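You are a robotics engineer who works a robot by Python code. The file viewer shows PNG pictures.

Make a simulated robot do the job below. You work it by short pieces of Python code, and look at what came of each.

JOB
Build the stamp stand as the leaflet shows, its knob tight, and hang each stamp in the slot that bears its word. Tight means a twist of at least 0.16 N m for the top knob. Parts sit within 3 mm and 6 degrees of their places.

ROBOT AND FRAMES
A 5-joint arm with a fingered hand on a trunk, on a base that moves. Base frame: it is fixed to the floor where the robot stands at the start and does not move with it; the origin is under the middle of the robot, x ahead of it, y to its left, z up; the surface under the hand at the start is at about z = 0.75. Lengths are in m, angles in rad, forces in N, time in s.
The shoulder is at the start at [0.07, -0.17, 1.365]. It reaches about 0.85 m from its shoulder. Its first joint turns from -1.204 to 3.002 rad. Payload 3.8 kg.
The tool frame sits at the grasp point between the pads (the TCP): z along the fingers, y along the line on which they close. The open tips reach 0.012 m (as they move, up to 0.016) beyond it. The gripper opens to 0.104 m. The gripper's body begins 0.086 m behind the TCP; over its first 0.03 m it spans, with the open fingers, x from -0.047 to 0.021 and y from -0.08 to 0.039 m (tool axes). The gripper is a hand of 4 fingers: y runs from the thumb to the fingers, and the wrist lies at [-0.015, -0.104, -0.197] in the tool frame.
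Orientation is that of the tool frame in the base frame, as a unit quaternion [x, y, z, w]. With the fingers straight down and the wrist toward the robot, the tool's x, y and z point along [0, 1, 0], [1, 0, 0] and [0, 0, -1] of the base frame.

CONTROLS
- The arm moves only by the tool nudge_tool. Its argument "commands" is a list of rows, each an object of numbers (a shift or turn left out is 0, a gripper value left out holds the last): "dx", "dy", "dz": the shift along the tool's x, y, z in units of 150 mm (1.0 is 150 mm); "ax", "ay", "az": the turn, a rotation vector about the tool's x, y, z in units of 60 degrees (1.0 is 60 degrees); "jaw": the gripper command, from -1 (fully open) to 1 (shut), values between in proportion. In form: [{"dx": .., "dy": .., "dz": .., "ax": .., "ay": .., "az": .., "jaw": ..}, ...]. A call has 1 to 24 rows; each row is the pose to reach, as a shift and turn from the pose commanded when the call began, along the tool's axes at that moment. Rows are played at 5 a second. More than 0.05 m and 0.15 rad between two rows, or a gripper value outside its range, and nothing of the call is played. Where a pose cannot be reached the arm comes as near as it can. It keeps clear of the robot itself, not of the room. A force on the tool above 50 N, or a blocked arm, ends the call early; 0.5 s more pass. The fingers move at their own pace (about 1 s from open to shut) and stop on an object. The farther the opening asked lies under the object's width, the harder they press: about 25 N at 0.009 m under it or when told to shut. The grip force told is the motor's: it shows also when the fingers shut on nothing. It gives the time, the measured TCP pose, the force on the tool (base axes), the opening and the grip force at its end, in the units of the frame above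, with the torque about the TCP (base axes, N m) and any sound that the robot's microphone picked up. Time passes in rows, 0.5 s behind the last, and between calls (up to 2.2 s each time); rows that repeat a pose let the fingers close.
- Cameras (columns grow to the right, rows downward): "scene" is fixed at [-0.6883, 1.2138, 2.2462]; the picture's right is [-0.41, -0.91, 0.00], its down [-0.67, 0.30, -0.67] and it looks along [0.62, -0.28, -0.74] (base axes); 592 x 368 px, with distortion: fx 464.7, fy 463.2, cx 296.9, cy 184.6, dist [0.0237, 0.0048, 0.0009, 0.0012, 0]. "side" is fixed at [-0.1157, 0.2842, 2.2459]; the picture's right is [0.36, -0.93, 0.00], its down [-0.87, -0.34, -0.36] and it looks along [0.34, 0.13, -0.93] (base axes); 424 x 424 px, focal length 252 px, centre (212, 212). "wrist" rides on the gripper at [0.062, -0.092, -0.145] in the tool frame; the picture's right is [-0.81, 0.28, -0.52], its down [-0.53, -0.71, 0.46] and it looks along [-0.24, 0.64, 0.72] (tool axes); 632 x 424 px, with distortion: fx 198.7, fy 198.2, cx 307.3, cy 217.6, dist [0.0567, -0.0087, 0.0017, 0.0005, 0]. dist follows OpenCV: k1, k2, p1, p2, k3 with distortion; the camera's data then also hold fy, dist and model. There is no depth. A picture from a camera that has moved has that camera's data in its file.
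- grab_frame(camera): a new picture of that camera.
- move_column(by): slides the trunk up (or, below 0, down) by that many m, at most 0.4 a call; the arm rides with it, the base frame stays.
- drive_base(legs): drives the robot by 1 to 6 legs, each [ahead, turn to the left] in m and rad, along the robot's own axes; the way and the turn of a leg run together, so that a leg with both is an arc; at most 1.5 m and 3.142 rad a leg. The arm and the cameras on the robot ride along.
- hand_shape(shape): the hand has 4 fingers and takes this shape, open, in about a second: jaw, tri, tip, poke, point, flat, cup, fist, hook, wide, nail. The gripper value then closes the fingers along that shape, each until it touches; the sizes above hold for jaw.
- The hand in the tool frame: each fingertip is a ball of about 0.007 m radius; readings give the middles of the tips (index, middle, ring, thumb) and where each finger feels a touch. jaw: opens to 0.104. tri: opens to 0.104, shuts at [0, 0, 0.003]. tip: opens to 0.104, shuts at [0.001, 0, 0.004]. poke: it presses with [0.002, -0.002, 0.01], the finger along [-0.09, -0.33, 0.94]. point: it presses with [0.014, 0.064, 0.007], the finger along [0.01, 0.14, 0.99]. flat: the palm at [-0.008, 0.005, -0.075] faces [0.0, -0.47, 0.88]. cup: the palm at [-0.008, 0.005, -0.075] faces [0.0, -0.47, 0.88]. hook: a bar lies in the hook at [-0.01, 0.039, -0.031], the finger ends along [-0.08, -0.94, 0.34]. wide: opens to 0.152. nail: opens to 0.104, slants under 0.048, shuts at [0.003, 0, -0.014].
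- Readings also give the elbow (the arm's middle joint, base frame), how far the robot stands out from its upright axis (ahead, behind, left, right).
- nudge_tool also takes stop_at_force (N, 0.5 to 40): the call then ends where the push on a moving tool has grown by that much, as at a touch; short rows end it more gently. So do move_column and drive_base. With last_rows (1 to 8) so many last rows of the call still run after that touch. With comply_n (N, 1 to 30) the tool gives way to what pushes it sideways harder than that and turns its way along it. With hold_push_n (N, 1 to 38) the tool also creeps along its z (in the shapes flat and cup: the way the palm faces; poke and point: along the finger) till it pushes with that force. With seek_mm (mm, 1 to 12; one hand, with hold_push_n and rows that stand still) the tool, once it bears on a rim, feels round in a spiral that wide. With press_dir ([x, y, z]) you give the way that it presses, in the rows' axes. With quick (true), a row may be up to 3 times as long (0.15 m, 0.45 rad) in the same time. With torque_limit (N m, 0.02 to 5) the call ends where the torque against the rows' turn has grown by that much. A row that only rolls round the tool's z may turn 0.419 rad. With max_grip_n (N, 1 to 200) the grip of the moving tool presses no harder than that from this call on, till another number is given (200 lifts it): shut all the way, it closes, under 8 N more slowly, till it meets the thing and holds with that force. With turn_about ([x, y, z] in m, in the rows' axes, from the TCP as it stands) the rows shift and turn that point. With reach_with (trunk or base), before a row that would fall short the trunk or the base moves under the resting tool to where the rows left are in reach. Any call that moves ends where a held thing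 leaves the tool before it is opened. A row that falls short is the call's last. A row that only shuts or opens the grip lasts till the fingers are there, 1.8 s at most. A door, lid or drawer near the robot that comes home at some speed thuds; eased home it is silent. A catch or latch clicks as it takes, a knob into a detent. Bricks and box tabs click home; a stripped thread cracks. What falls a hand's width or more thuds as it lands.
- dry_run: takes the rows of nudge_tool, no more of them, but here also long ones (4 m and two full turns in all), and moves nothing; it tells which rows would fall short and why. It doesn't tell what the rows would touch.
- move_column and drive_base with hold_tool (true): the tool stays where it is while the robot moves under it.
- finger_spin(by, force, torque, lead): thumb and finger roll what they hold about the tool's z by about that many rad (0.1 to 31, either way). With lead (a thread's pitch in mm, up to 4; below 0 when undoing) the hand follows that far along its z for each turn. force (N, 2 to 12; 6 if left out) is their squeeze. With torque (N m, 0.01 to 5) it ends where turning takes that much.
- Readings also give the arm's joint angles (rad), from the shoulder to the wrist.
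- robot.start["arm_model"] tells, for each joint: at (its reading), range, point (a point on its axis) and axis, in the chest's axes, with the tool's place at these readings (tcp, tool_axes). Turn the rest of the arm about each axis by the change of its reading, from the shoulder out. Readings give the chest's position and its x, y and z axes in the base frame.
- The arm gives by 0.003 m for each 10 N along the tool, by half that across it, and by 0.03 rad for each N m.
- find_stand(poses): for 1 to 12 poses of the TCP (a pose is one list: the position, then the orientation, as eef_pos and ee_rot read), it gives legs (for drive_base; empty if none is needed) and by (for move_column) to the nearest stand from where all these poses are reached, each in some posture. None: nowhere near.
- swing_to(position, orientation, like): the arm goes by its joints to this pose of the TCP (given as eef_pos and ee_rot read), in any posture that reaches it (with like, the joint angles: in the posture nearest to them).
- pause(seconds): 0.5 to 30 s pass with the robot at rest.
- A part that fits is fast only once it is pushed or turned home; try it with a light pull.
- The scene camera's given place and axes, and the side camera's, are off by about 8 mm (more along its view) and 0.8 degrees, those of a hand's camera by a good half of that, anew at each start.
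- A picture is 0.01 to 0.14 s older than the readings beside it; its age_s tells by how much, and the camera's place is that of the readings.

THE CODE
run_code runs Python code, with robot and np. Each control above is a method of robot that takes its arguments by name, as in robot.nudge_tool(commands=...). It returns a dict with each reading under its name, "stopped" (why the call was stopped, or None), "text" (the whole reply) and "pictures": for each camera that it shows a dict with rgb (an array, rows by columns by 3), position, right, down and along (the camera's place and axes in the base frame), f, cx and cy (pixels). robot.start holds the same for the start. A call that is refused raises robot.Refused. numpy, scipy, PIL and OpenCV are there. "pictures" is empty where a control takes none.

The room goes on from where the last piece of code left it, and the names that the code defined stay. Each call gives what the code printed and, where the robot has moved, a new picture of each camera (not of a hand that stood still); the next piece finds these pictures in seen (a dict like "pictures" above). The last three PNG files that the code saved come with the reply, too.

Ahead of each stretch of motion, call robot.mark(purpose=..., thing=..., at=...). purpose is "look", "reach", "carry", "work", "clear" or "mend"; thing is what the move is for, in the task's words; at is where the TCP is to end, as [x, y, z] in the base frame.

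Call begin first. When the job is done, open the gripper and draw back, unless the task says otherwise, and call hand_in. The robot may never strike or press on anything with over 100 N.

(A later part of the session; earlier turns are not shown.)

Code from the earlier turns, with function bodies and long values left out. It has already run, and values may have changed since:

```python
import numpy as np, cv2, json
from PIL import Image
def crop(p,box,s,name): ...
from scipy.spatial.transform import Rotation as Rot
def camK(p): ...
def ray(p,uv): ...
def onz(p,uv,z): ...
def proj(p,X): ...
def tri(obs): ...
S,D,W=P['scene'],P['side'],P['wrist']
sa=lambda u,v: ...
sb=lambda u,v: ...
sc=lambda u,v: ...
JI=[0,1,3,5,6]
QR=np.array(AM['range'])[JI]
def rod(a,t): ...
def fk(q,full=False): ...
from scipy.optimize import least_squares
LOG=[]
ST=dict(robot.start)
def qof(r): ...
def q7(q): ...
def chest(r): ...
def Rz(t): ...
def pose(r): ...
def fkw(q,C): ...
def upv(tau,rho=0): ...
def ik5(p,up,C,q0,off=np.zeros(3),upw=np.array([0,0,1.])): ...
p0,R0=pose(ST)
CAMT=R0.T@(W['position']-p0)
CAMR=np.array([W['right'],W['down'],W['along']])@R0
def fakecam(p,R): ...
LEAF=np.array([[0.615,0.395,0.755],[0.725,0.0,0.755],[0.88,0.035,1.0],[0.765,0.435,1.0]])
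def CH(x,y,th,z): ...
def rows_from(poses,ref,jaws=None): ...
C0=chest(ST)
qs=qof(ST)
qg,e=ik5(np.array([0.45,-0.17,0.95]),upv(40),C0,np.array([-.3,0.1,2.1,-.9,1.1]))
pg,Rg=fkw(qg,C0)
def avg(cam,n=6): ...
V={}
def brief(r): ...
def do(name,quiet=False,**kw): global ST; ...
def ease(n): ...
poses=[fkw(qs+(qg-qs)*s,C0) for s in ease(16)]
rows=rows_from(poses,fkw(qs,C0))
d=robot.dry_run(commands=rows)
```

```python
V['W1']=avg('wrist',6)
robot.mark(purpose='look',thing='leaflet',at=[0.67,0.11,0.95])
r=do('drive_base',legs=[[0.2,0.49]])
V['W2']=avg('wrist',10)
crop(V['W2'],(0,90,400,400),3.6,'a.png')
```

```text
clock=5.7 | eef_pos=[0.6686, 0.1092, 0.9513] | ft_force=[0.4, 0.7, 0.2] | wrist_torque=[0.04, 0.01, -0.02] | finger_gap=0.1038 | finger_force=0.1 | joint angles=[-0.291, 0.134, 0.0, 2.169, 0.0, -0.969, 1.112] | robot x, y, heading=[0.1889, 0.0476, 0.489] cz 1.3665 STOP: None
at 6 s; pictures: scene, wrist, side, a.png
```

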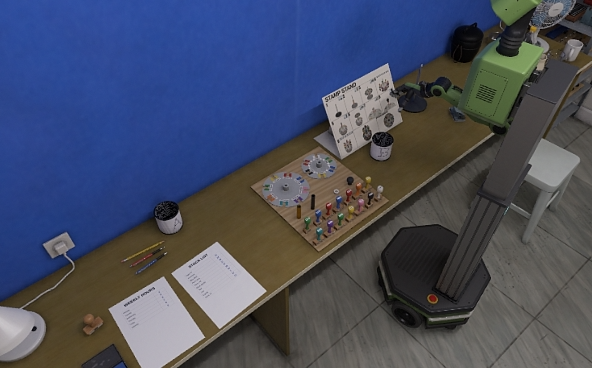

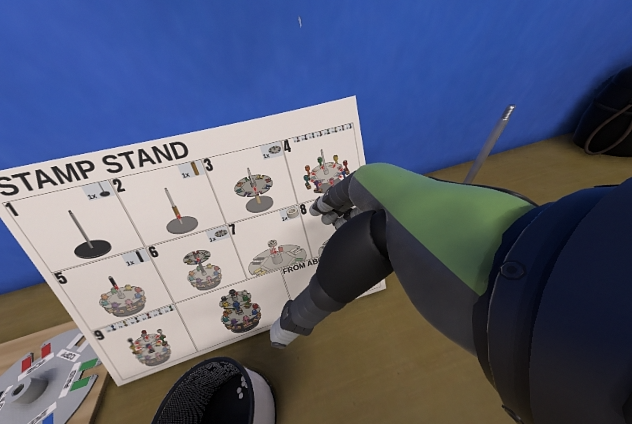

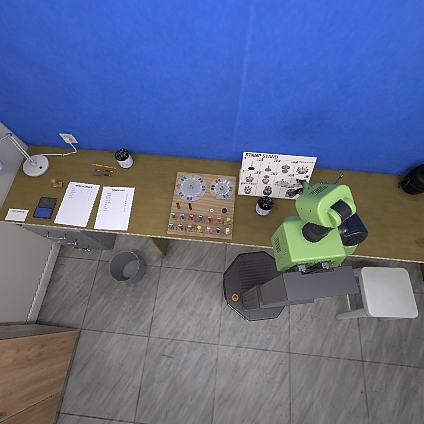

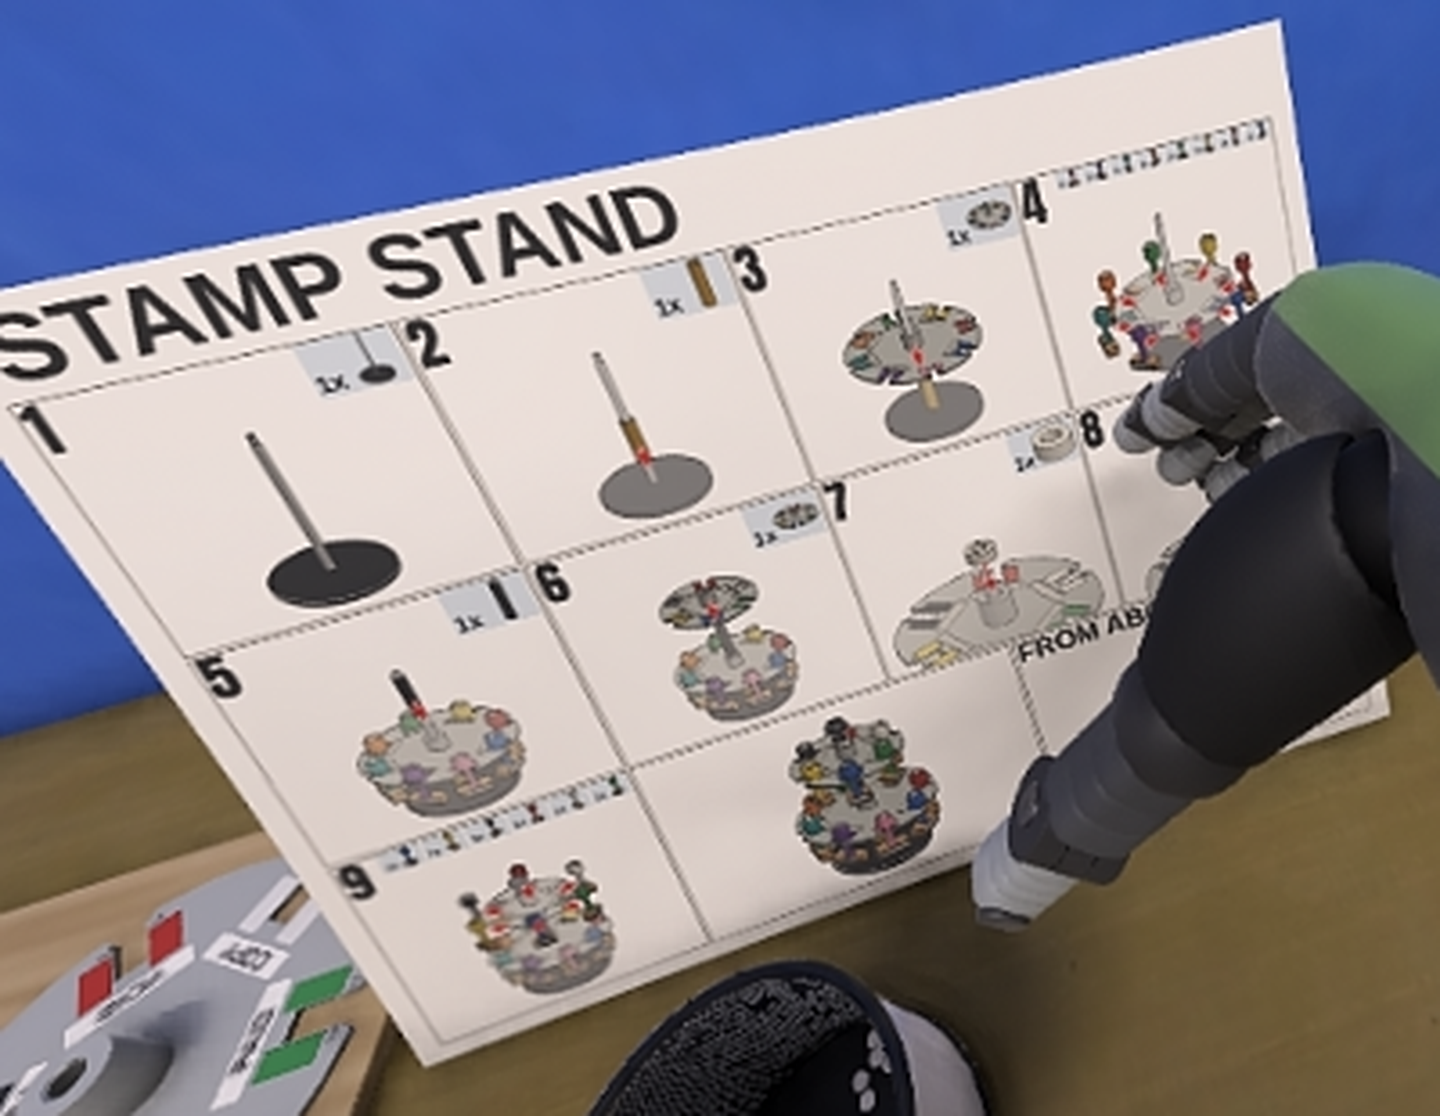

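```python
def refine_pts(): pass
w2=lambda u,v:(u/3.6-.5,90+v/3.6-.5)
BR=tri([(V['W0'],sc(553,510)),(V['W1'],(192,252)),(V['W2'],w2(1390,714))]);print(BR)
TR=tri([(V['W1'],(71.5,113.5)),(V['W2'],w2(1280,19))]);print(TR)
print('posttop',tri([(V['W0'],sc(992,184)),(V['W1'],(190.5,111)),(V['W2'],(512.5,105.5))]))
BL=onz(V['W2'],w2(427,1066),BR[0][2]);print(BL)
ex=BR[0]-BL; ey=BR[0]-TR[0]; TL=BL-ey
def rect(p,o,ex,ey,w,h):
    uu,vv=np.meshgrid((np.arange(w)+.5)/w,(np.arange(h)+.5)/h)
    X=o+uu.reshape(-1,1)*ex+vv.reshape(-1,1)*ey
    m=proj(p,X).reshape(h,w,2).astype(np.float32)
    im=p['rgbf'] if 'rgbf' in p else p['rgb'].astype(np.float32)
    return np.clip(cv2.remap(im,m[...,0],m[...,1],cv2.INTER_LANCZOS4),0,255).astype(np.uint8)
Image.fromarray(rect(V['W2'],TL,ex,ey,1500,1050)).save('a.png')
a=rect(V['W1'],TL+ex*.45+ey*.1,ex*.55,ey*.9,750,860);b=rect(V['W0'],TL+ex*.45+ey*.1,ex*.55,ey*.9,750,860)
Image.fromarray(np.hstack([a,b])).save('b.png')
```

```text
(array([0.72  , 0.0029, 0.7613]), [0.0013, 0.0013, 0.0001])
(array([0.8601, 0.0422, 1.0206]), [0.0011, 0.0011])
posttop (array([ 0.8228, -0.125 ,  0.9948]), [0.0009, 0.0005, 0.0013])
[0.6041 0.4035 0.7613]
at 6 s; pictures: a.png, b.png
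```

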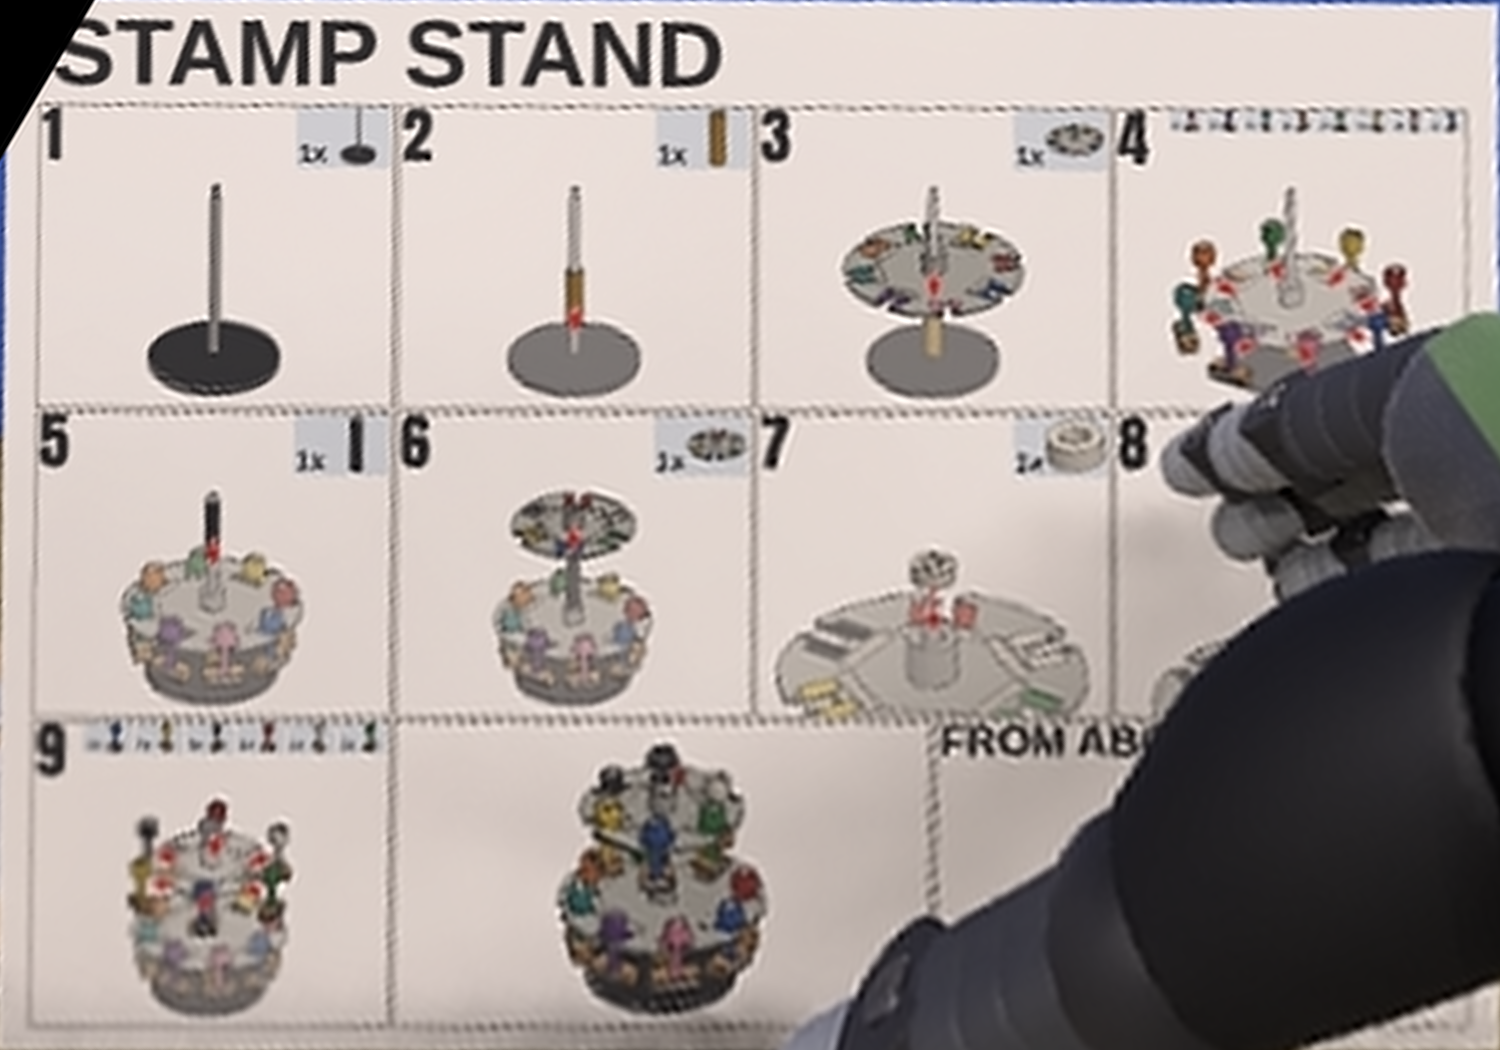

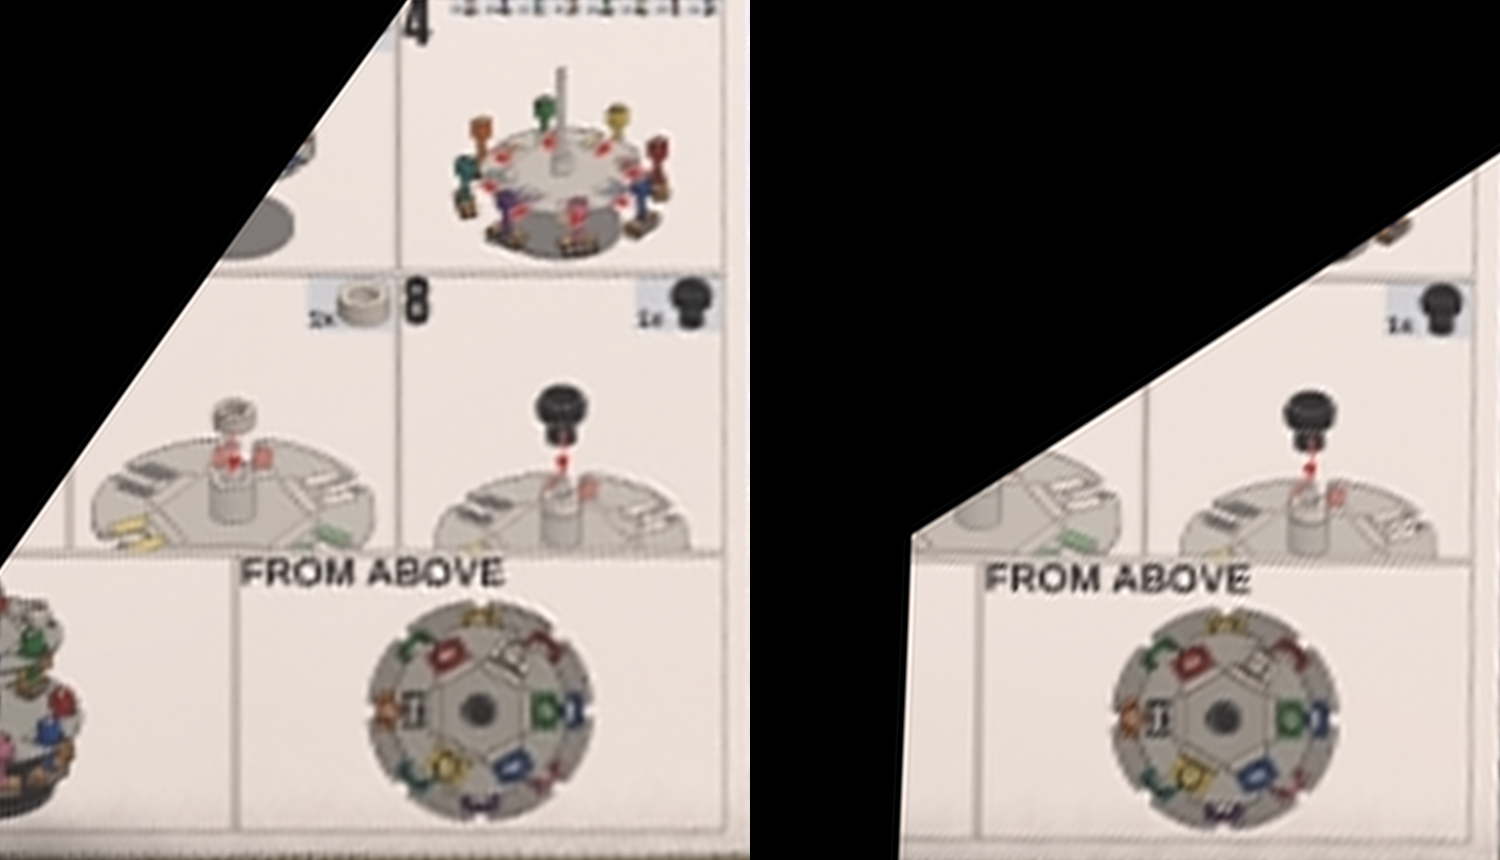

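```python
robot.mark(purpose='reach',thing='brass sleeve',at=[0.55,0.36,0.95])
r=do('drive_base',legs=[[0.0,0.58]])
V['W3']=avg('wrist',10)
crop(V['W3'],(0,130,400,424),3.6,'a.png')
```

```text
clock=7.8 | eef_pos=[0.5564, 0.3648, 0.9491] | ft_force=[0.8, -0.6, 0.1] | wrist_torque=[-0.04, -0.01, -0.05] | finger_gap=0.1038 | finger_force=0.1 | joint angles=[-0.291, 0.136, 0.0, 2.169, 0.0, -0.967, 1.112] | robot x, y, heading=[0.1916, 0.047, 1.081] cz 1.3654 STOP: None
at 8 s; pictures: scene, wrist, side, a.png
```

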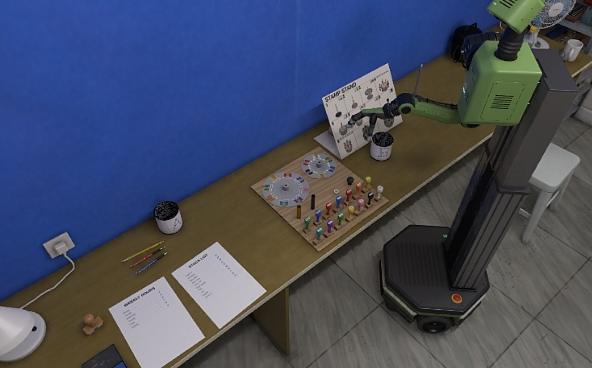

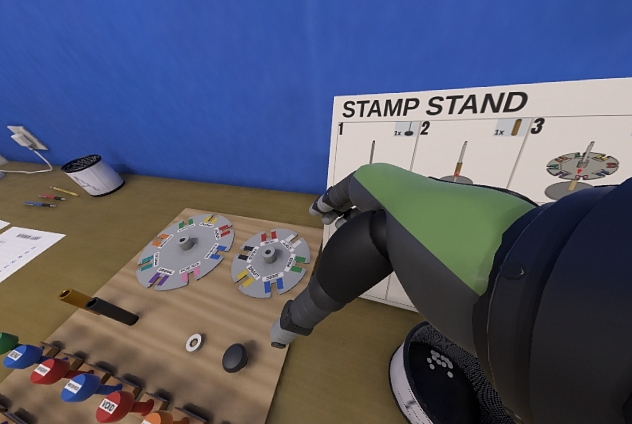

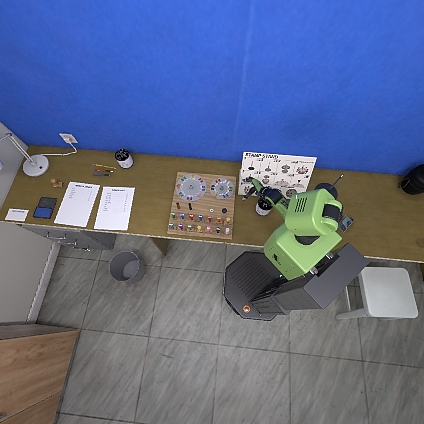

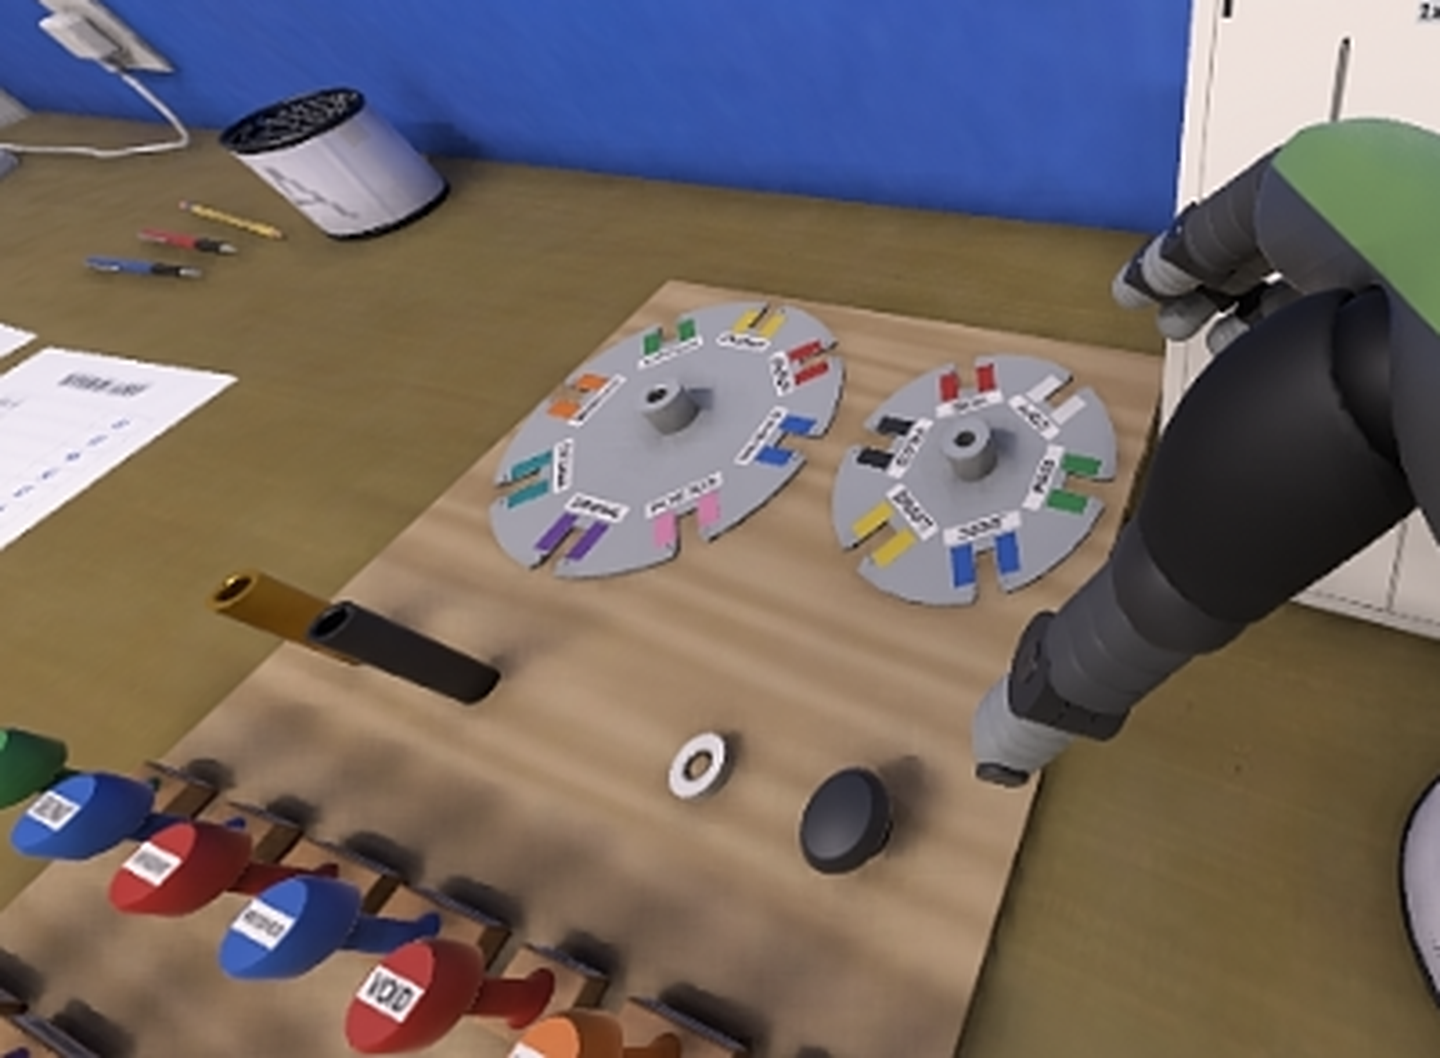

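```python
w3=lambda u,v:(u/3.6-.5,130+v/3.6-.5)
print(tri([(V['W3'],w3(232,588)),(S,sa(295,778)),(D,sb(106,382))]), onz(V['W3'],w3(232,588),.83))
robot.mark(purpose='reach',thing='brass sleeve',at=[0.39,0.49,0.95])
r=do('drive_base',legs=[[0.0,0.43]])
V['W4']=avg('wrist',10)
crop(V['W4'],(100,130,460,424),4,'a.png')
```

```text
(array([0.3791, 0.7147, 0.8349]), [0.0056, 0.0124, 0.012]) [0.3711 0.7275 0.83  ]
clock=9.8 | eef_pos=[0.3912, 0.489, 0.9508] | ft_force=[-0.3, 0.0, 0.2] | wrist_torque=[0.0, 0.04, 0.0] | finger_gap=0.1038 | finger_force=0.1 | joint angles=[-0.29, 0.134, 0.0, 2.166, 0.0, -0.965, 1.112] | robot x, y, heading=[0.1889, 0.0478, 1.504] cz 1.366 STOP: None
at 10 s; pictures: scene, wrist, side, a.png
```

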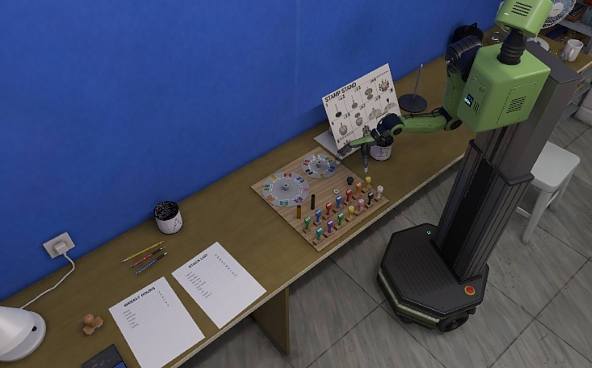

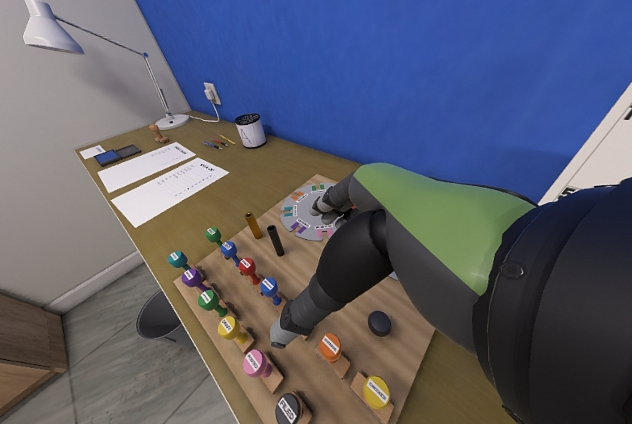

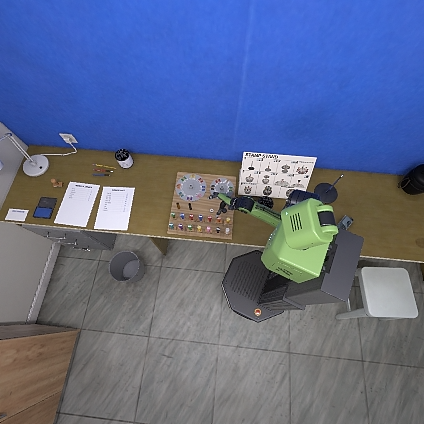

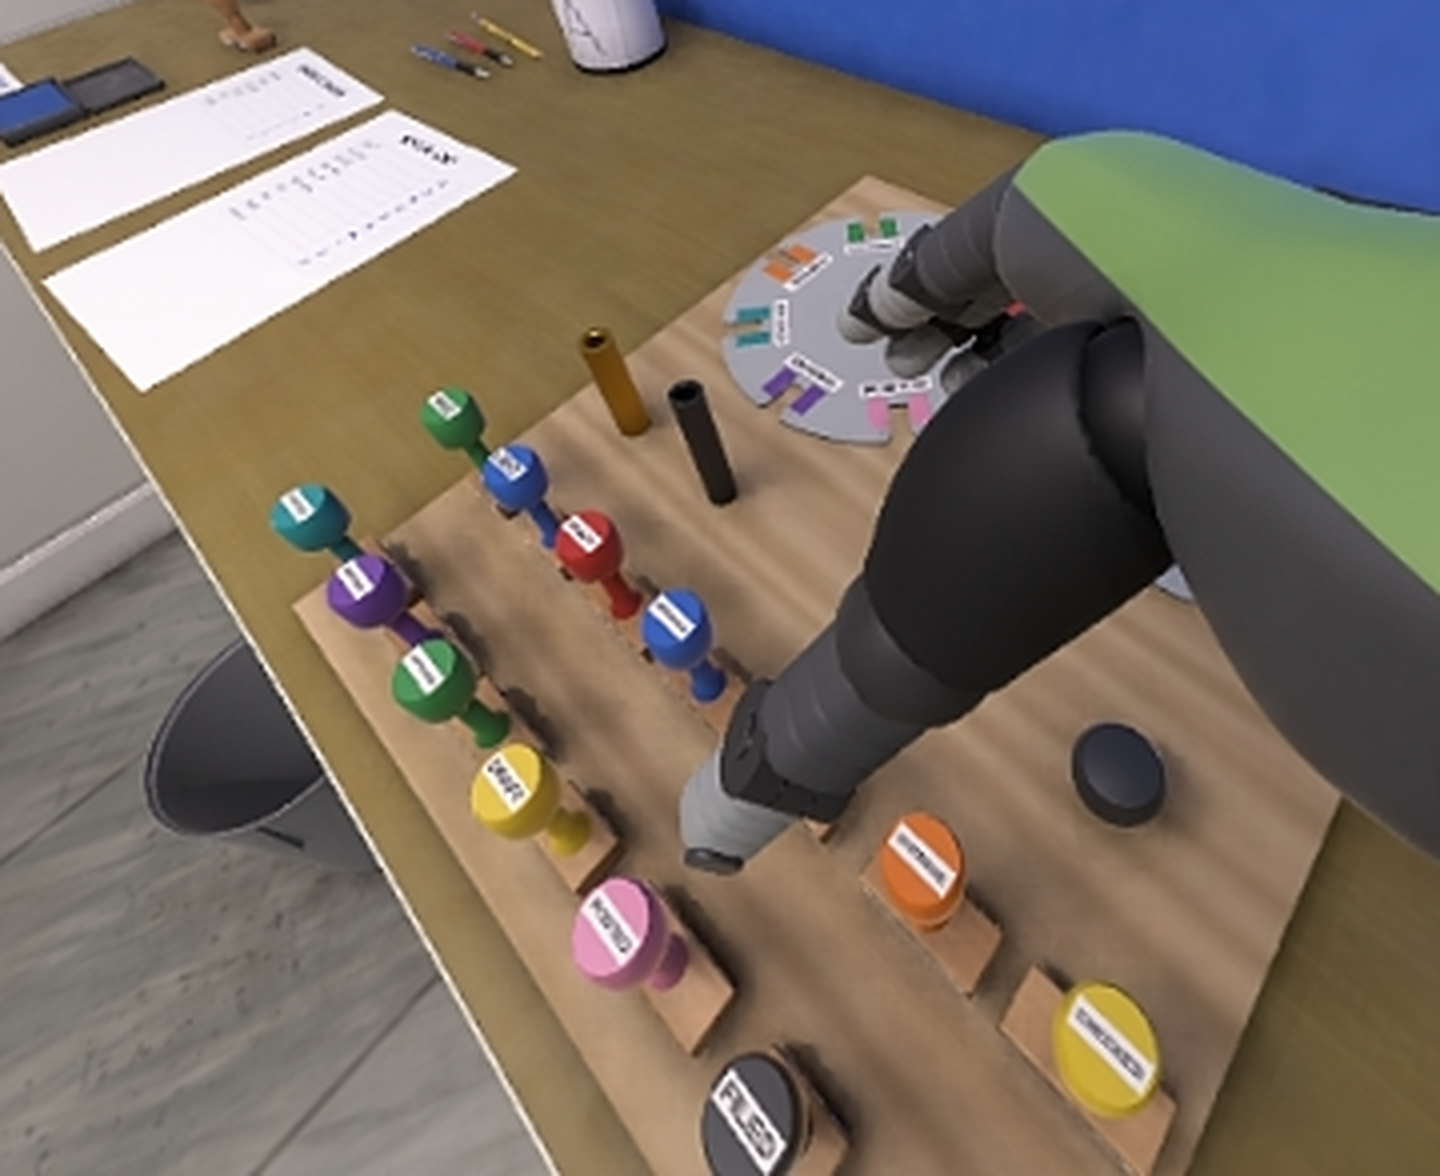

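```python
for k in ['W0','W1','W2','W3','W4']:
    p=V[k];st=p['st'];pe,Re=pose(st);pf,Rf=fkw(qof(st),chest(st))
    A=np.array([p['right'],p['down'],p['along']]); Rc=(CAMR.T@A).T
    print(k,'cam-eef',Re.T@(p['position']-pe),'cam-fk',Rf.T@(p['position']-pf),'eef-fk',Re.T@(pe-pf),'rot eef',Rot.from_matrix(Re.T@Rc).as_rotvec(),'rot fk',Rot.from_matrix(Rf.T@Rc).as_rotvec(), st['chest position'],st['robot x, y, heading'])
ps=[robot.grab_frame(camera='wrist') for i in range(3)]
print([x['pictures']['wrist']['position'] for x in ps]); print(ps[0]['text'])
```

```text
W0 cam-eef [ 0.0637 -0.0935 -0.1469] cam-fk [ 0.0614 -0.0913 -0.1469] eef-fk [-0.0023  0.0022 -0.    ] rot eef [0. 0. 0.] rot fk [-0.0001 -0.      0.0001] [-0.0012, 0.0007, 1.3657] [-0.0023, -0.0001, -0.003]
W1 cam-eef [ 0.0639 -0.0927 -0.1455] cam-fk [ 0.0632 -0.0906 -0.1457] eef-fk [-0.0008  0.0021 -0.0003] rot eef [-0.0011  0.0005 -0.002 ] rot fk [-0.0014  0.     -0.0021] [-0.0012, 0.0011, 1.3657] [-0.0023, -0.0001, -0.003]
W2 cam-eef [ 0.063  -0.0929 -0.1442] cam-fk [ 0.0627 -0.0937 -0.1444] eef-fk [-0.0006 -0.0006 -0.0004] rot eef [-0.0006  0.0029  0.0008] rot fk [-0.0011 -0.0001 -0.0011] [0.1904, 0.0459, 1.3665] [0.1889, 0.0476, 0.489]
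W3 cam-eef [ 0.0638 -0.0921 -0.145 ] cam-fk [ 0.063  -0.0919 -0.1444] eef-fk [-0.0008  0.0002  0.0005] rot eef [-0.0017 -0.0001 -0.0014] rot fk [-0.002  -0.0001 -0.0006] [0.192, 0.0475, 1.3654] [0.1916, 0.047, 1.081]
W4 cam-eef [ 0.0623 -0.0912 -0.1439] cam-fk [ 0.0628 -0.0911 -0.1443] eef-fk [ 0.0008  0.0003 -0.0005] rot eef [ 0.0009 -0.      0.0008] rot fk [ 0.0002  0.0001 -0.0012] [0.1921, 0.0481, 1.366] [0.1889, 0.0478, 1.504]
[array([0.3538, 0.3939, 1.1007]), array([0.3538, 0.3939, 1.1007]), array([0.3538, 0.3939, 1.1007])]
taken
at 10 s; pictures: none, as the robot has not moved
```

```python
HANDPOLY=np.array([(305,208),(320,196),(355,172),(360,165),(385,161),(430,180),(500,190),(540,204),(600,186),(632,180),(632,424),(500,424),(478,355),(425,322),(392,272),(325,312),(285,350),(268,345),(272,320),(312,280),(322,245),(335,226),(310,216)])
HM=np.zeros((424,632),np.uint8);cv2.fillPoly(HM,[HANDPOLY],1);HM=cv2.dilate(HM,np.ones((7,7),np.uint8))
CAL={'w':np.zeros(6),'S':np.zeros(6),'D':np.zeros(6)}
def kind(p): return {424:{632:'w',424:'D'},368:{592:'S'}}[p['rgb'].shape[0]][p['rgb'].shape[1]]
def cor(p,c=None,extra=None):
    if p.get('cor'): return p
    c=CAL[kind(p)] if c is None else c
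    if extra is not None: c=c+extra
    A=np.array([p['right'],p['down'],p['along']],float); U,_,Vt=np.linalg.svd(A);A=U@Vt
    d=dict(p); d['position']=p['position']+A.T@c[:3]; A2=Rot.from_rotvec(c[3:]).as_matrix().T@A
    d['right'],d['down'],d['along']=A2; d['cor']=True; return d
def gray(p):
    if 'g' not in p: p['g']=cv2.cvtColor(p.get('rgbf',p['rgb']).astype(np.float32),cv2.COLOR_RGB2GRAY)
    return p['g']
def fproj(p,X):
    X=np.atleast_2d(X);Y=(X-p['position'])@np.array([p['right'],p['down'],p['along']]).T
    x=Y[:,0]/Y[:,2];y=Y[:,1]/Y[:,2];d=p.get('dist',np.zeros(5));r2=x*x+y*y;k=1+d[0]*r2+d[1]*r2*r2
    xd=x*k+2*d[2]*x*y+d[3]*(r2+2*x*x);yd=y*k+d[2]*(r2+2*y*y)+2*d[3]*x*y
    o=np.c_[p['f']*xd+p['cx'],p.get('fy',p['f'])*yd+p['cy']]; o[(Y[:,2]<0.01)|(r2>5.5)]=-999; return o
def patch(p,X,e1,e2,n,res,mask=None):
    g=(np.arange(n)-(n-1)/2)*res;uu,vv=np.meshgrid(g,g)
    m=fproj(p,X+uu.reshape(-1,1)*e1+vv.reshape(-1,1)*e2).reshape(n,n,2).astype(np.float32)
    h,w=p['rgb'].shape[:2]
    if m.min()<1 or m[...,0].max()>w-2 or m[...,1].max()>h-2: return None,None
    if kind(p)=='w' and p.get('mask',HM)[m[...,1].astype(int),m[...,0].astype(int)].any(): return None,None
    c=n//2;J=np.array([m[c,c+1]-m[c,c],m[c+1,c]-m[c,c]])/res; sv=np.linalg.svd(J)[1]
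    return cv2.remap(gray(p),m[...,0],m[...,1],cv2.INTER_CUBIC),1/sv[1]
def track(F,views,res=0.0007,n=51,srch=12,thr=0.8):
    obs=[]
    cv={k:cor(V[k]) for k in views}
    for k in views: cv[k]['g']=gray(V[k])
    for i,(X,e1,e2) in enumerate(F):
        ps={}
        for k in views:
            a,s=patch(cv[k],X,e1,e2,n+2*srch,res)
            if a is not None and s<0.009: ps[k]=(a,s)
        if len(ps)<2: continue
        ref=min(ps,key=lambda k:ps[k][1]);o=[(i,ref,fproj(cv[ref],X)[0])]
        for k in ps:
            if k==ref: continue
            sg=0.5*np.sqrt(max(ps[k][1]**2-ps[ref][1]**2,1e-8))/res
            T=cv2.GaussianBlur(ps[ref][0],(0,0),sg)[srch:-srch,srch:-srch]
            c=cv2.matchTemplate(ps[k][0],T,cv2.TM_CCOEFF_NORMED);y,x=np.unravel_index(c.argmax(),c.shape)
            if c.max()<thr or min(x,y)==0 or max(x,y)==2*srch: continue
            gx=(c[y,x+1]-c[y,x-1])/2;gy=(c[y+1,x]-c[y-1,x])/2
            H=np.array([[c[y,x+1]+c[y,x-1]-2*c[y,x],(c[y+1,x+1]+c[y-1,x-1]-c[y+1,x-1]-c[y-1,x+1])/4],[0,c[y+1,x]+c[y-1,x]-2*c[y,x]]]);H[1,0]=H[0,1]
            ev=np.linalg.eigvalsh(-H)
            if ev[0]<0.15*ev[1]: continue
            dd=-np.linalg.solve(H,[gx,gy])
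            o.append((i,k,fproj(cv[k],X+(x+dd[0]-srch)*res*e1+(y+dd[1]-srch)*res*e2)[0]))
        if len(o)>1: obs+=o
    return obs
F=[]
def addfeat(p,o,ex,ey,res=0.001,N=60,md=22):
    w=int(np.linalg.norm(ex)/res);h=int(np.linalg.norm(ey)/res)
    im=cv2.cvtColor(rect(cor(p),o,ex,ey,w,h),cv2.COLOR_RGB2GRAY)
    c=cv2.goodFeaturesToTrack(im,N,0.03,md,blockSize=9)[:,0]
    e1=ex/np.linalg.norm(ex);e2=ey-e1*(ey@e1);e2/=np.linalg.norm(e2)
    for u,v in c: F.append((o+ex*(u+.5)/w+ey*(v+.5)/h,e1,e2))
EU=np.array([0.962,0.274,0]);EV=np.array([-0.274,0.962,0])
def uvz(u,v,z): return EU*u+EV*v+np.array([0,0,z])
addfeat(V['W2'],TL,ex,ey,N=90);addfeat(V['W1'],TL+ex*.6+ey*.4,ex*.4,ey*.6,N=25)
addfeat(V['W3'],uvz(.85,.65,.766),-EV*.44,-EU*.24,N=50)
addfeat(V['W4'],uvz(.72,1.35,.757),-EV*.55,-EU*.34,N=30)
wv=['W0','W1','W2','W3','W4']
obs=track(F,wv); print(len(F),len(obs))
from scipy.sparse import lil_matrix
def ba(F,obs,views,sig=(0.0003,0.0005),fixw=False):
    ids=sorted({o[0] for o in obs});ix={i:j for j,i in enumerate(ids)};nv=len(views)
    by={k:(np.array([ix[o[0]] for o in obs if o[1]==k],int),np.array([o[2] for o in obs if o[1]==k])) for k in views}
    x0=np.r_[CAL['w'],np.zeros(6*nv),np.concatenate([F[i][0] for i in ids])]
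    for j,k in enumerate(views):
        if kind(V[k])!='w': x0[6+6*j:12+6*j]=CAL[kind(V[k])]
    X0=x0[6+6*nv:].copy()
    def f(x):
        X=x[6+6*nv:].reshape(-1,3);r=[]
        for j,k in enumerate(views):
            e=x[6+6*j:12+6*j]
            if kind(V[k])=='w': c=cor(V[k],x[:6]+e);r.append(e/np.repeat(sig,3))
            else: c=cor(V[k],e);r.append(e/np.repeat([.012,.014],3))
            if len(by[k][0]): r.append(((fproj(c,X[by[k][0]])-by[k][1])/0.2).ravel())
        r.append(x[:6]/np.repeat([.004,.008],3)); r.append((x[6+6*nv:]-X0)/0.03); return np.concatenate(r)
    s=least_squares(f,x0,loss='soft_l1',x_scale=1e-3,max_nfev=30)
    x=s.x;X=x[6+6*nv:].reshape(-1,3)
    cov=np.linalg.inv(s.jac.T@s.jac)
    print('w',x[:6],'+-',np.sqrt(np.diag(cov))[:6])
    for j,k in enumerate(views):
        e=x[6+6*j:12+6*j];c=cor(V[k],x[:6]+e if kind(V[k])=='w' else e)
        if len(by[k][0]): print(k,len(by[k][0]),'med px',np.median(np.linalg.norm(fproj(c,X[by[k][0]])-by[k][1],axis=1)).round(2),e)
    return x,ids,X
x,ids,X=ba(F,obs,wv)
```

```text
178 90
w [-0.0004 -0.0011 -0.0021 -0.0027  0.0089 -0.0017] +- [0.0007 0.0021 0.0024 0.002  0.0014 0.001 ]
W0 17 med px 0.01 [-0.     -0.      0.      0.     -0.      0.0001]
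W1 25 med px 0.01 [ 0.      0.0001 -0.     -0.0001 -0.     -0.0001]
W2 20 med px 0.02 [-0.     -0.0001  0.0001  0.0002  0.0001  0.0001]
W3 20 med px 0.03 [-0.      0.0002 -0.0001 -0.0002 -0.     -0.    ]
W4 8 med px 0.04 [-0.     -0.0001  0.      0.0001  0.     -0.    ]
at 10 s; pictures: none, as the robot has not moved
```

```python
CAL['w']=x[:6].copy()
def fitplane(X):
    c=np.median(X,0)
    for _ in range(4):
        n=np.linalg.svd(X-X.mean(0))[2][2];d=(X-X.mean(0))@n;k=np.abs(d)<max(2*d.std(),3e-4);X=X[k]
    return X.mean(0),n,d.std()
Lp=np.array([X[j] for j,i in enumerate(ids) if abs(F[i][2][2])>.3]);print(len(Lp),fitplane(Lp))
Wp=np.array([X[j] for j,i in enumerate(ids) if abs(F[i][2][2])<.3]);print(Wp)
lc,ln,_=fitplane(Lp)
onl=lambda P_:P_-ln*((P_-lc)@ln)
TL2=onl(TL);ex2=onl(TL+ex)-TL2;ey2=onl(TL+ey)-TL2
F=[]
addfeat(V['W2'],TL2,ex2,ey2,N=150,md=14);addfeat(V['W1'],TL2+ex2*.6+ey2*.4,ex2*.4,ey2*.6,N=40,md=14)
addfeat(V['W3'],uvz(.85,.65,.769),-EV*.44,-EU*.24,N=80,md=14)
addfeat(V['W4'],uvz(.72,1.35,.761),-EV*.55,-EU*.34,N=50,md=14)
obs=track(F,wv,n=37,srch=10,thr=.75); print(len(F),len(obs))
x,ids,X=ba(F,obs,wv,sig=(0.0001,0.0002))
CAL['w']=x[:6].copy()
Wp=np.array([X[j] for j,i in enumerate(ids) if abs(F[i][2][2])<.3]);print(Wp)
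```

```text
34 (array([0.7588, 0.1536, 0.9011]), array([-0.837 , -0.25  ,  0.4867]), np.float64(0.0006598534118049039))
[[0.6087 0.4639 0.7717]
 [0.4438 0.6862 0.7666]
 [0.6406 0.488  0.7716]
 [0.6494 0.529  0.7713]
 [0.4555 0.6661 0.7674]
 [0.5744 0.7904 0.7661]
 [0.5204 0.8016 0.7653]
 [0.6116 0.8343 0.7636]
 [0.351  1.1156 0.7521]
 [0.341  1.1501 0.7499]
 [0.3952 1.0584 0.7526]]
301 193
w [-0.0008 -0.0018 -0.0041 -0.0025  0.0089 -0.0017] +- [0.0004 0.0012 0.0016 0.0013 0.0007 0.0004]
W0 31 med px 0.01 [-0. -0. -0.  0. -0.  0.]
W1 49 med px 0.01 [ 0.  0. -0. -0. -0. -0.]
W2 50 med px 0.02 [-0.     -0.0001  0.      0.0001  0.      0.0001]
W3 47 med px 0.03 [-0.      0.0002 -0.     -0.0002 -0.     -0.    ]
W4 16 med px 0.05 [ 0.     -0.      0.      0.0001  0.     -0.    ]
[[0.6075 0.4657 0.7743]
 [0.5052 0.7578 0.7719]
 [0.6222 0.4718 0.7744]
 [0.4432 0.6857 0.7685]
 [0.6409 0.4896 0.7743]
 [0.649  0.5304 0.774 ]
 [0.6448 0.5082 0.7744]
 [0.4598 0.6822 0.7693]
 [0.6593 0.5473 0.7743]
 [0.6315 0.5528 0.7735]
 [0.4682 0.7432 0.7699]
 [0.6317 0.5366 0.7742]
 [0.4569 0.755  0.7689]
 [0.4551 0.664  0.7712]
 [0.4528 0.7317 0.7699]
 [0.5339 0.7687 0.7705]
 [0.6562 0.4968 0.7745]
 [0.6218 0.4557 0.774 ]
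 [0.574  0.7889 0.7683]
 [0.5175 0.7811 0.7684]
 [0.6367 0.4749 0.7744]
 [0.6114 0.8329 0.7664]
 [0.5192 0.8    0.7676]
 [0.3274 1.1995 0.7531]
 [0.3386 1.1532 0.7528]
 [0.3936 1.0615 0.7558]
 [0.3118 1.0849 0.7546]]
at 10 s; pictures: none, as the robot has not moved
```

```python
w4=lambda u,v:(100+u/4-.375,130+v/4-.375)
w3=lambda u,v:(u/3.6-.36,130+v/3.6-.36)
c3,c4=cor(V['W3']),cor(V['W4'])
for k,a,b in [('brass',(232,588),(596,338)),('black',(333,620),(686,391)),('knob',(843,818),(1116,762)),('blue2 label',(53,811),(507,464)),('red3 label',(152,865),(581,534)),('blue4 label',(265,924),(672,616)),('trayFL',(669,281),(868,176))]:
    X_,e=tri([(c3,w3(*a)),(c4,w4(*b))]);print(k,X_,e,'uv',X_@EU,X_@EV)
print('post',tri([(cor(V['W0']),sc(992,184)),(cor(V['W1']),(190.5,111)),(cor(V['W2']),(512.5,105.5))]))
for k,a in [('green1',(445,405)),('teal',(299,505)),('purple',(355,577)),('green',(423,667)),('draft',(505,778)),('pink',(611,922)),('filed',(752,1127)),('orange',(922,862)),('checked',(1112,1043))]:
    X_=onz(c4,w4(*a),.848);print(k,X_,X_@EU,X_@EV)
pe,Re=pose(V['W4']['st']);pf=V['W4']['position']
CAMT=np.array([0.0630,-0.0922,-0.1450])
def campose(p):
    A=np.array([p['right'],p['down'],p['along']]);U,_,Vt=np.linalg.svd((CAMR.T@A).T);R=U@Vt
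    return p['position']-R@CAMT,R
def tipsview(p,name,box=(240,170,380,370),s=6,pts=None):
    c=cor(p);t,R=campose(p)
    im=Image.fromarray(p['rgb']).crop(box);im=np.array(im.resize((im.width*s,im.height*s),Image.LANCZOS))
    for ft in p['st']['fingertips']:
        Xw=t+R@np.array(ft);d=Xw-c['position'];d/=np.linalg.norm(d);e1=np.cross(d,[0,0,1]);e1/=np.linalg.norm(e1);e2=np.cross(d,e1)
        a=np.linspace(0,2*np.pi,40)[:,None]
        uv=(fproj(c,Xw+0.007*(np.cos(a)*e1+np.sin(a)*e2))-box[:2]+.5)*s
        for u,v in uv: cv2.circle(im,(int(u),int(v)),1,(255,0,0),-1)
    Image.fromarray(im).save(name)
tipsview(V['W2'],'a.png')
```

```text
brass [0.3749 0.7141 0.8374] [0.0, 0.0] uv 0.5562714288492334 0.5842129181150943
black [0.3955 0.6437 0.8459] [0.0001, 0.0001] uv 0.5568151832171337 0.5109311045748561
knob [0.4542 0.4384 0.795 ] [0.0009, 0.0009] uv 0.5570272285820634 0.297328030447775
blue2 label [0.3154 0.6592 0.8408] [0.0002, 0.0002] uv 0.4840844435342172 0.5477636974011597
red3 label [0.3307 0.6055 0.8407] [0.0002, 0.0002] uv 0.48399931782283684 0.4918699062837263
blue4 label [0.3469 0.5513 0.8417] [0.0001, 0.0001] uv 0.4847787501692195 0.43528076466489674
trayFL [0.612  0.8326 0.7674] [0.0004, 0.0004] uv 0.8168330356435818 0.6332651641456295
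post (array([ 0.82  , -0.1268,  0.9983]), [0.0014, 0.0015, 0.0002])
green1 [0.302 0.704 0.848] 0.4833761164360755 0.5945014492018837
teal [0.2385 0.6856 0.848 ] 0.4173011806241419 0.5941790555683548
purple [0.2533 0.6346 0.848 ] 0.4175661213985089 0.5411288847658908
green [0.2683 0.5821 0.848 ] 0.4176403512913333 0.48647596669746207
draft [0.2832 0.53   0.848 ] 0.41767448221528813 0.432280780837741
pink [0.2987 0.4772 0.848 ] 0.41809069894895556 0.37721756621459407
filed [0.3137 0.4227 0.848 ] 0.4175721836825128 0.3207383384030294
orange [0.3765 0.4418 0.848 ] 0.4832006964445857 0.32185447455601274
checked [0.3924 0.39   0.848 ] 0.48437815106314763 0.2676173261595887
at 10 s; pictures: a.png
```

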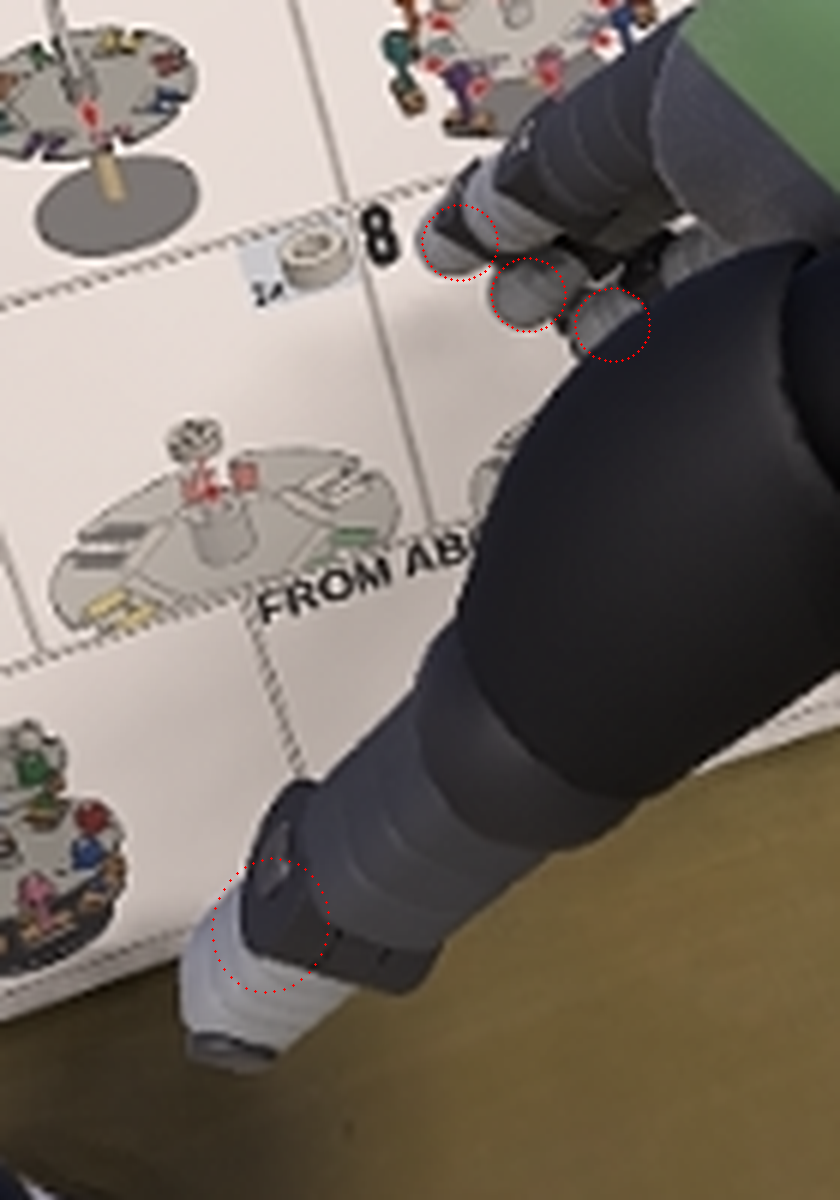

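```python
robot.mark(purpose='reach',thing='brass sleeve',at=[0.375,0.714,0.82])
r=do('hand_shape',shape='tip'); print(r['fingertips'])
V['W5']=avg('wrist',4)
def now():
    p=robot.grab_frame(camera='wrist')['pictures']['wrist']; return campose(p)
def frame():
    "chest frame made to agree with the measured tool pose"
    t,R=now();pf,Rf=fk(qof(ST));C=chest(ST)
    Rc=R@Rf.T; yaw=np.arctan2(Rc[1,0],Rc[0,0]); Rc=Rz(yaw)
    return (t-Rc@pf,Rc)
def jaw(g): return float(np.clip(1-2*g/0.104,-1,1))
def path_q(qs_,C,step=0.03,rstep=0.11,nmin=2,smooth=True):
    "rows along a joint polyline"
    qs_=np.array(qs_);fine=[]
    for a,b in zip(qs_[:-1],qs_[1:]): fine+= [a+(b-a)*s for s in np.arange(40)/40]
    fine.append(qs_[-1]);PP=[fkw(q,C) for q in fine]
    ds=[max(np.linalg.norm(a[0]-b[0])/step,np.linalg.norm(Rot.from_matrix(a[1].T@b[1]).as_rotvec())/rstep) for a,b in zip(PP[:-1],PP[1:])]
    L=np.r_[0,np.cumsum(ds)];n=max(nmin,int(np.ceil(L[-1])));ss=ease(n) if (smooth and n>3) else np.arange(1,n+1)/n
    fine=np.array(fine)
    return [np.array([np.interp(s*L[-1],L,fine[:,j]) for j in range(5)]) for s in ss]
C=frame();q=qof(ST);print(C)
BRASS=np.array([0.3749,0.7141,0.8374])
qg,e=ik5(BRASS+[0,0,0.045],upv(40),C,q);print(qg,e)
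qg2,e=ik5(BRASS+[0,0,-0.018],upv(40),C,q);print(qg2,e)
tipsview(V['W5'],'a.png',s=4)
```

```text
clock=10.7 | eef_pos=[0.3917, 0.4888, 0.9508] | ft_force=[-0.5, -0.5, 0.0] | wrist_torque=[-0.01, -0.02, -0.02] | finger_gap=0.0975 | finger_force=0.0 | joint angles=[-0.29, 0.136, 0.0, 2.168, 0.0, -0.965, 1.114] | robot x, y, heading=[0.1889, 0.0478, 1.504] cz 1.366 STOP: None 
[[0.0003, 0.0578, 0.0018], [-0.0083, -0.0025, -0.0457], [-0.0243, -0.007, -0.049], [-0.0001, -0.0597, 0.003]]
(array([0.193 , 0.0485, 1.3646]), array([[ 0.0641, -0.9979,  0.    ],
       [ 0.9979,  0.0641,  0.    ],
       [ 0.    ,  0.    ,  1.    ]]))
[ 0.3807  0.0103  1.165  -0.6333  0.9609] 5.91142633371927e-14
[ 0.4478  0.0092  0.8282 -0.3636  0.9592] 4.97335891271084e-08
at 13 s; pictures: scene, wrist, side, a.png
```

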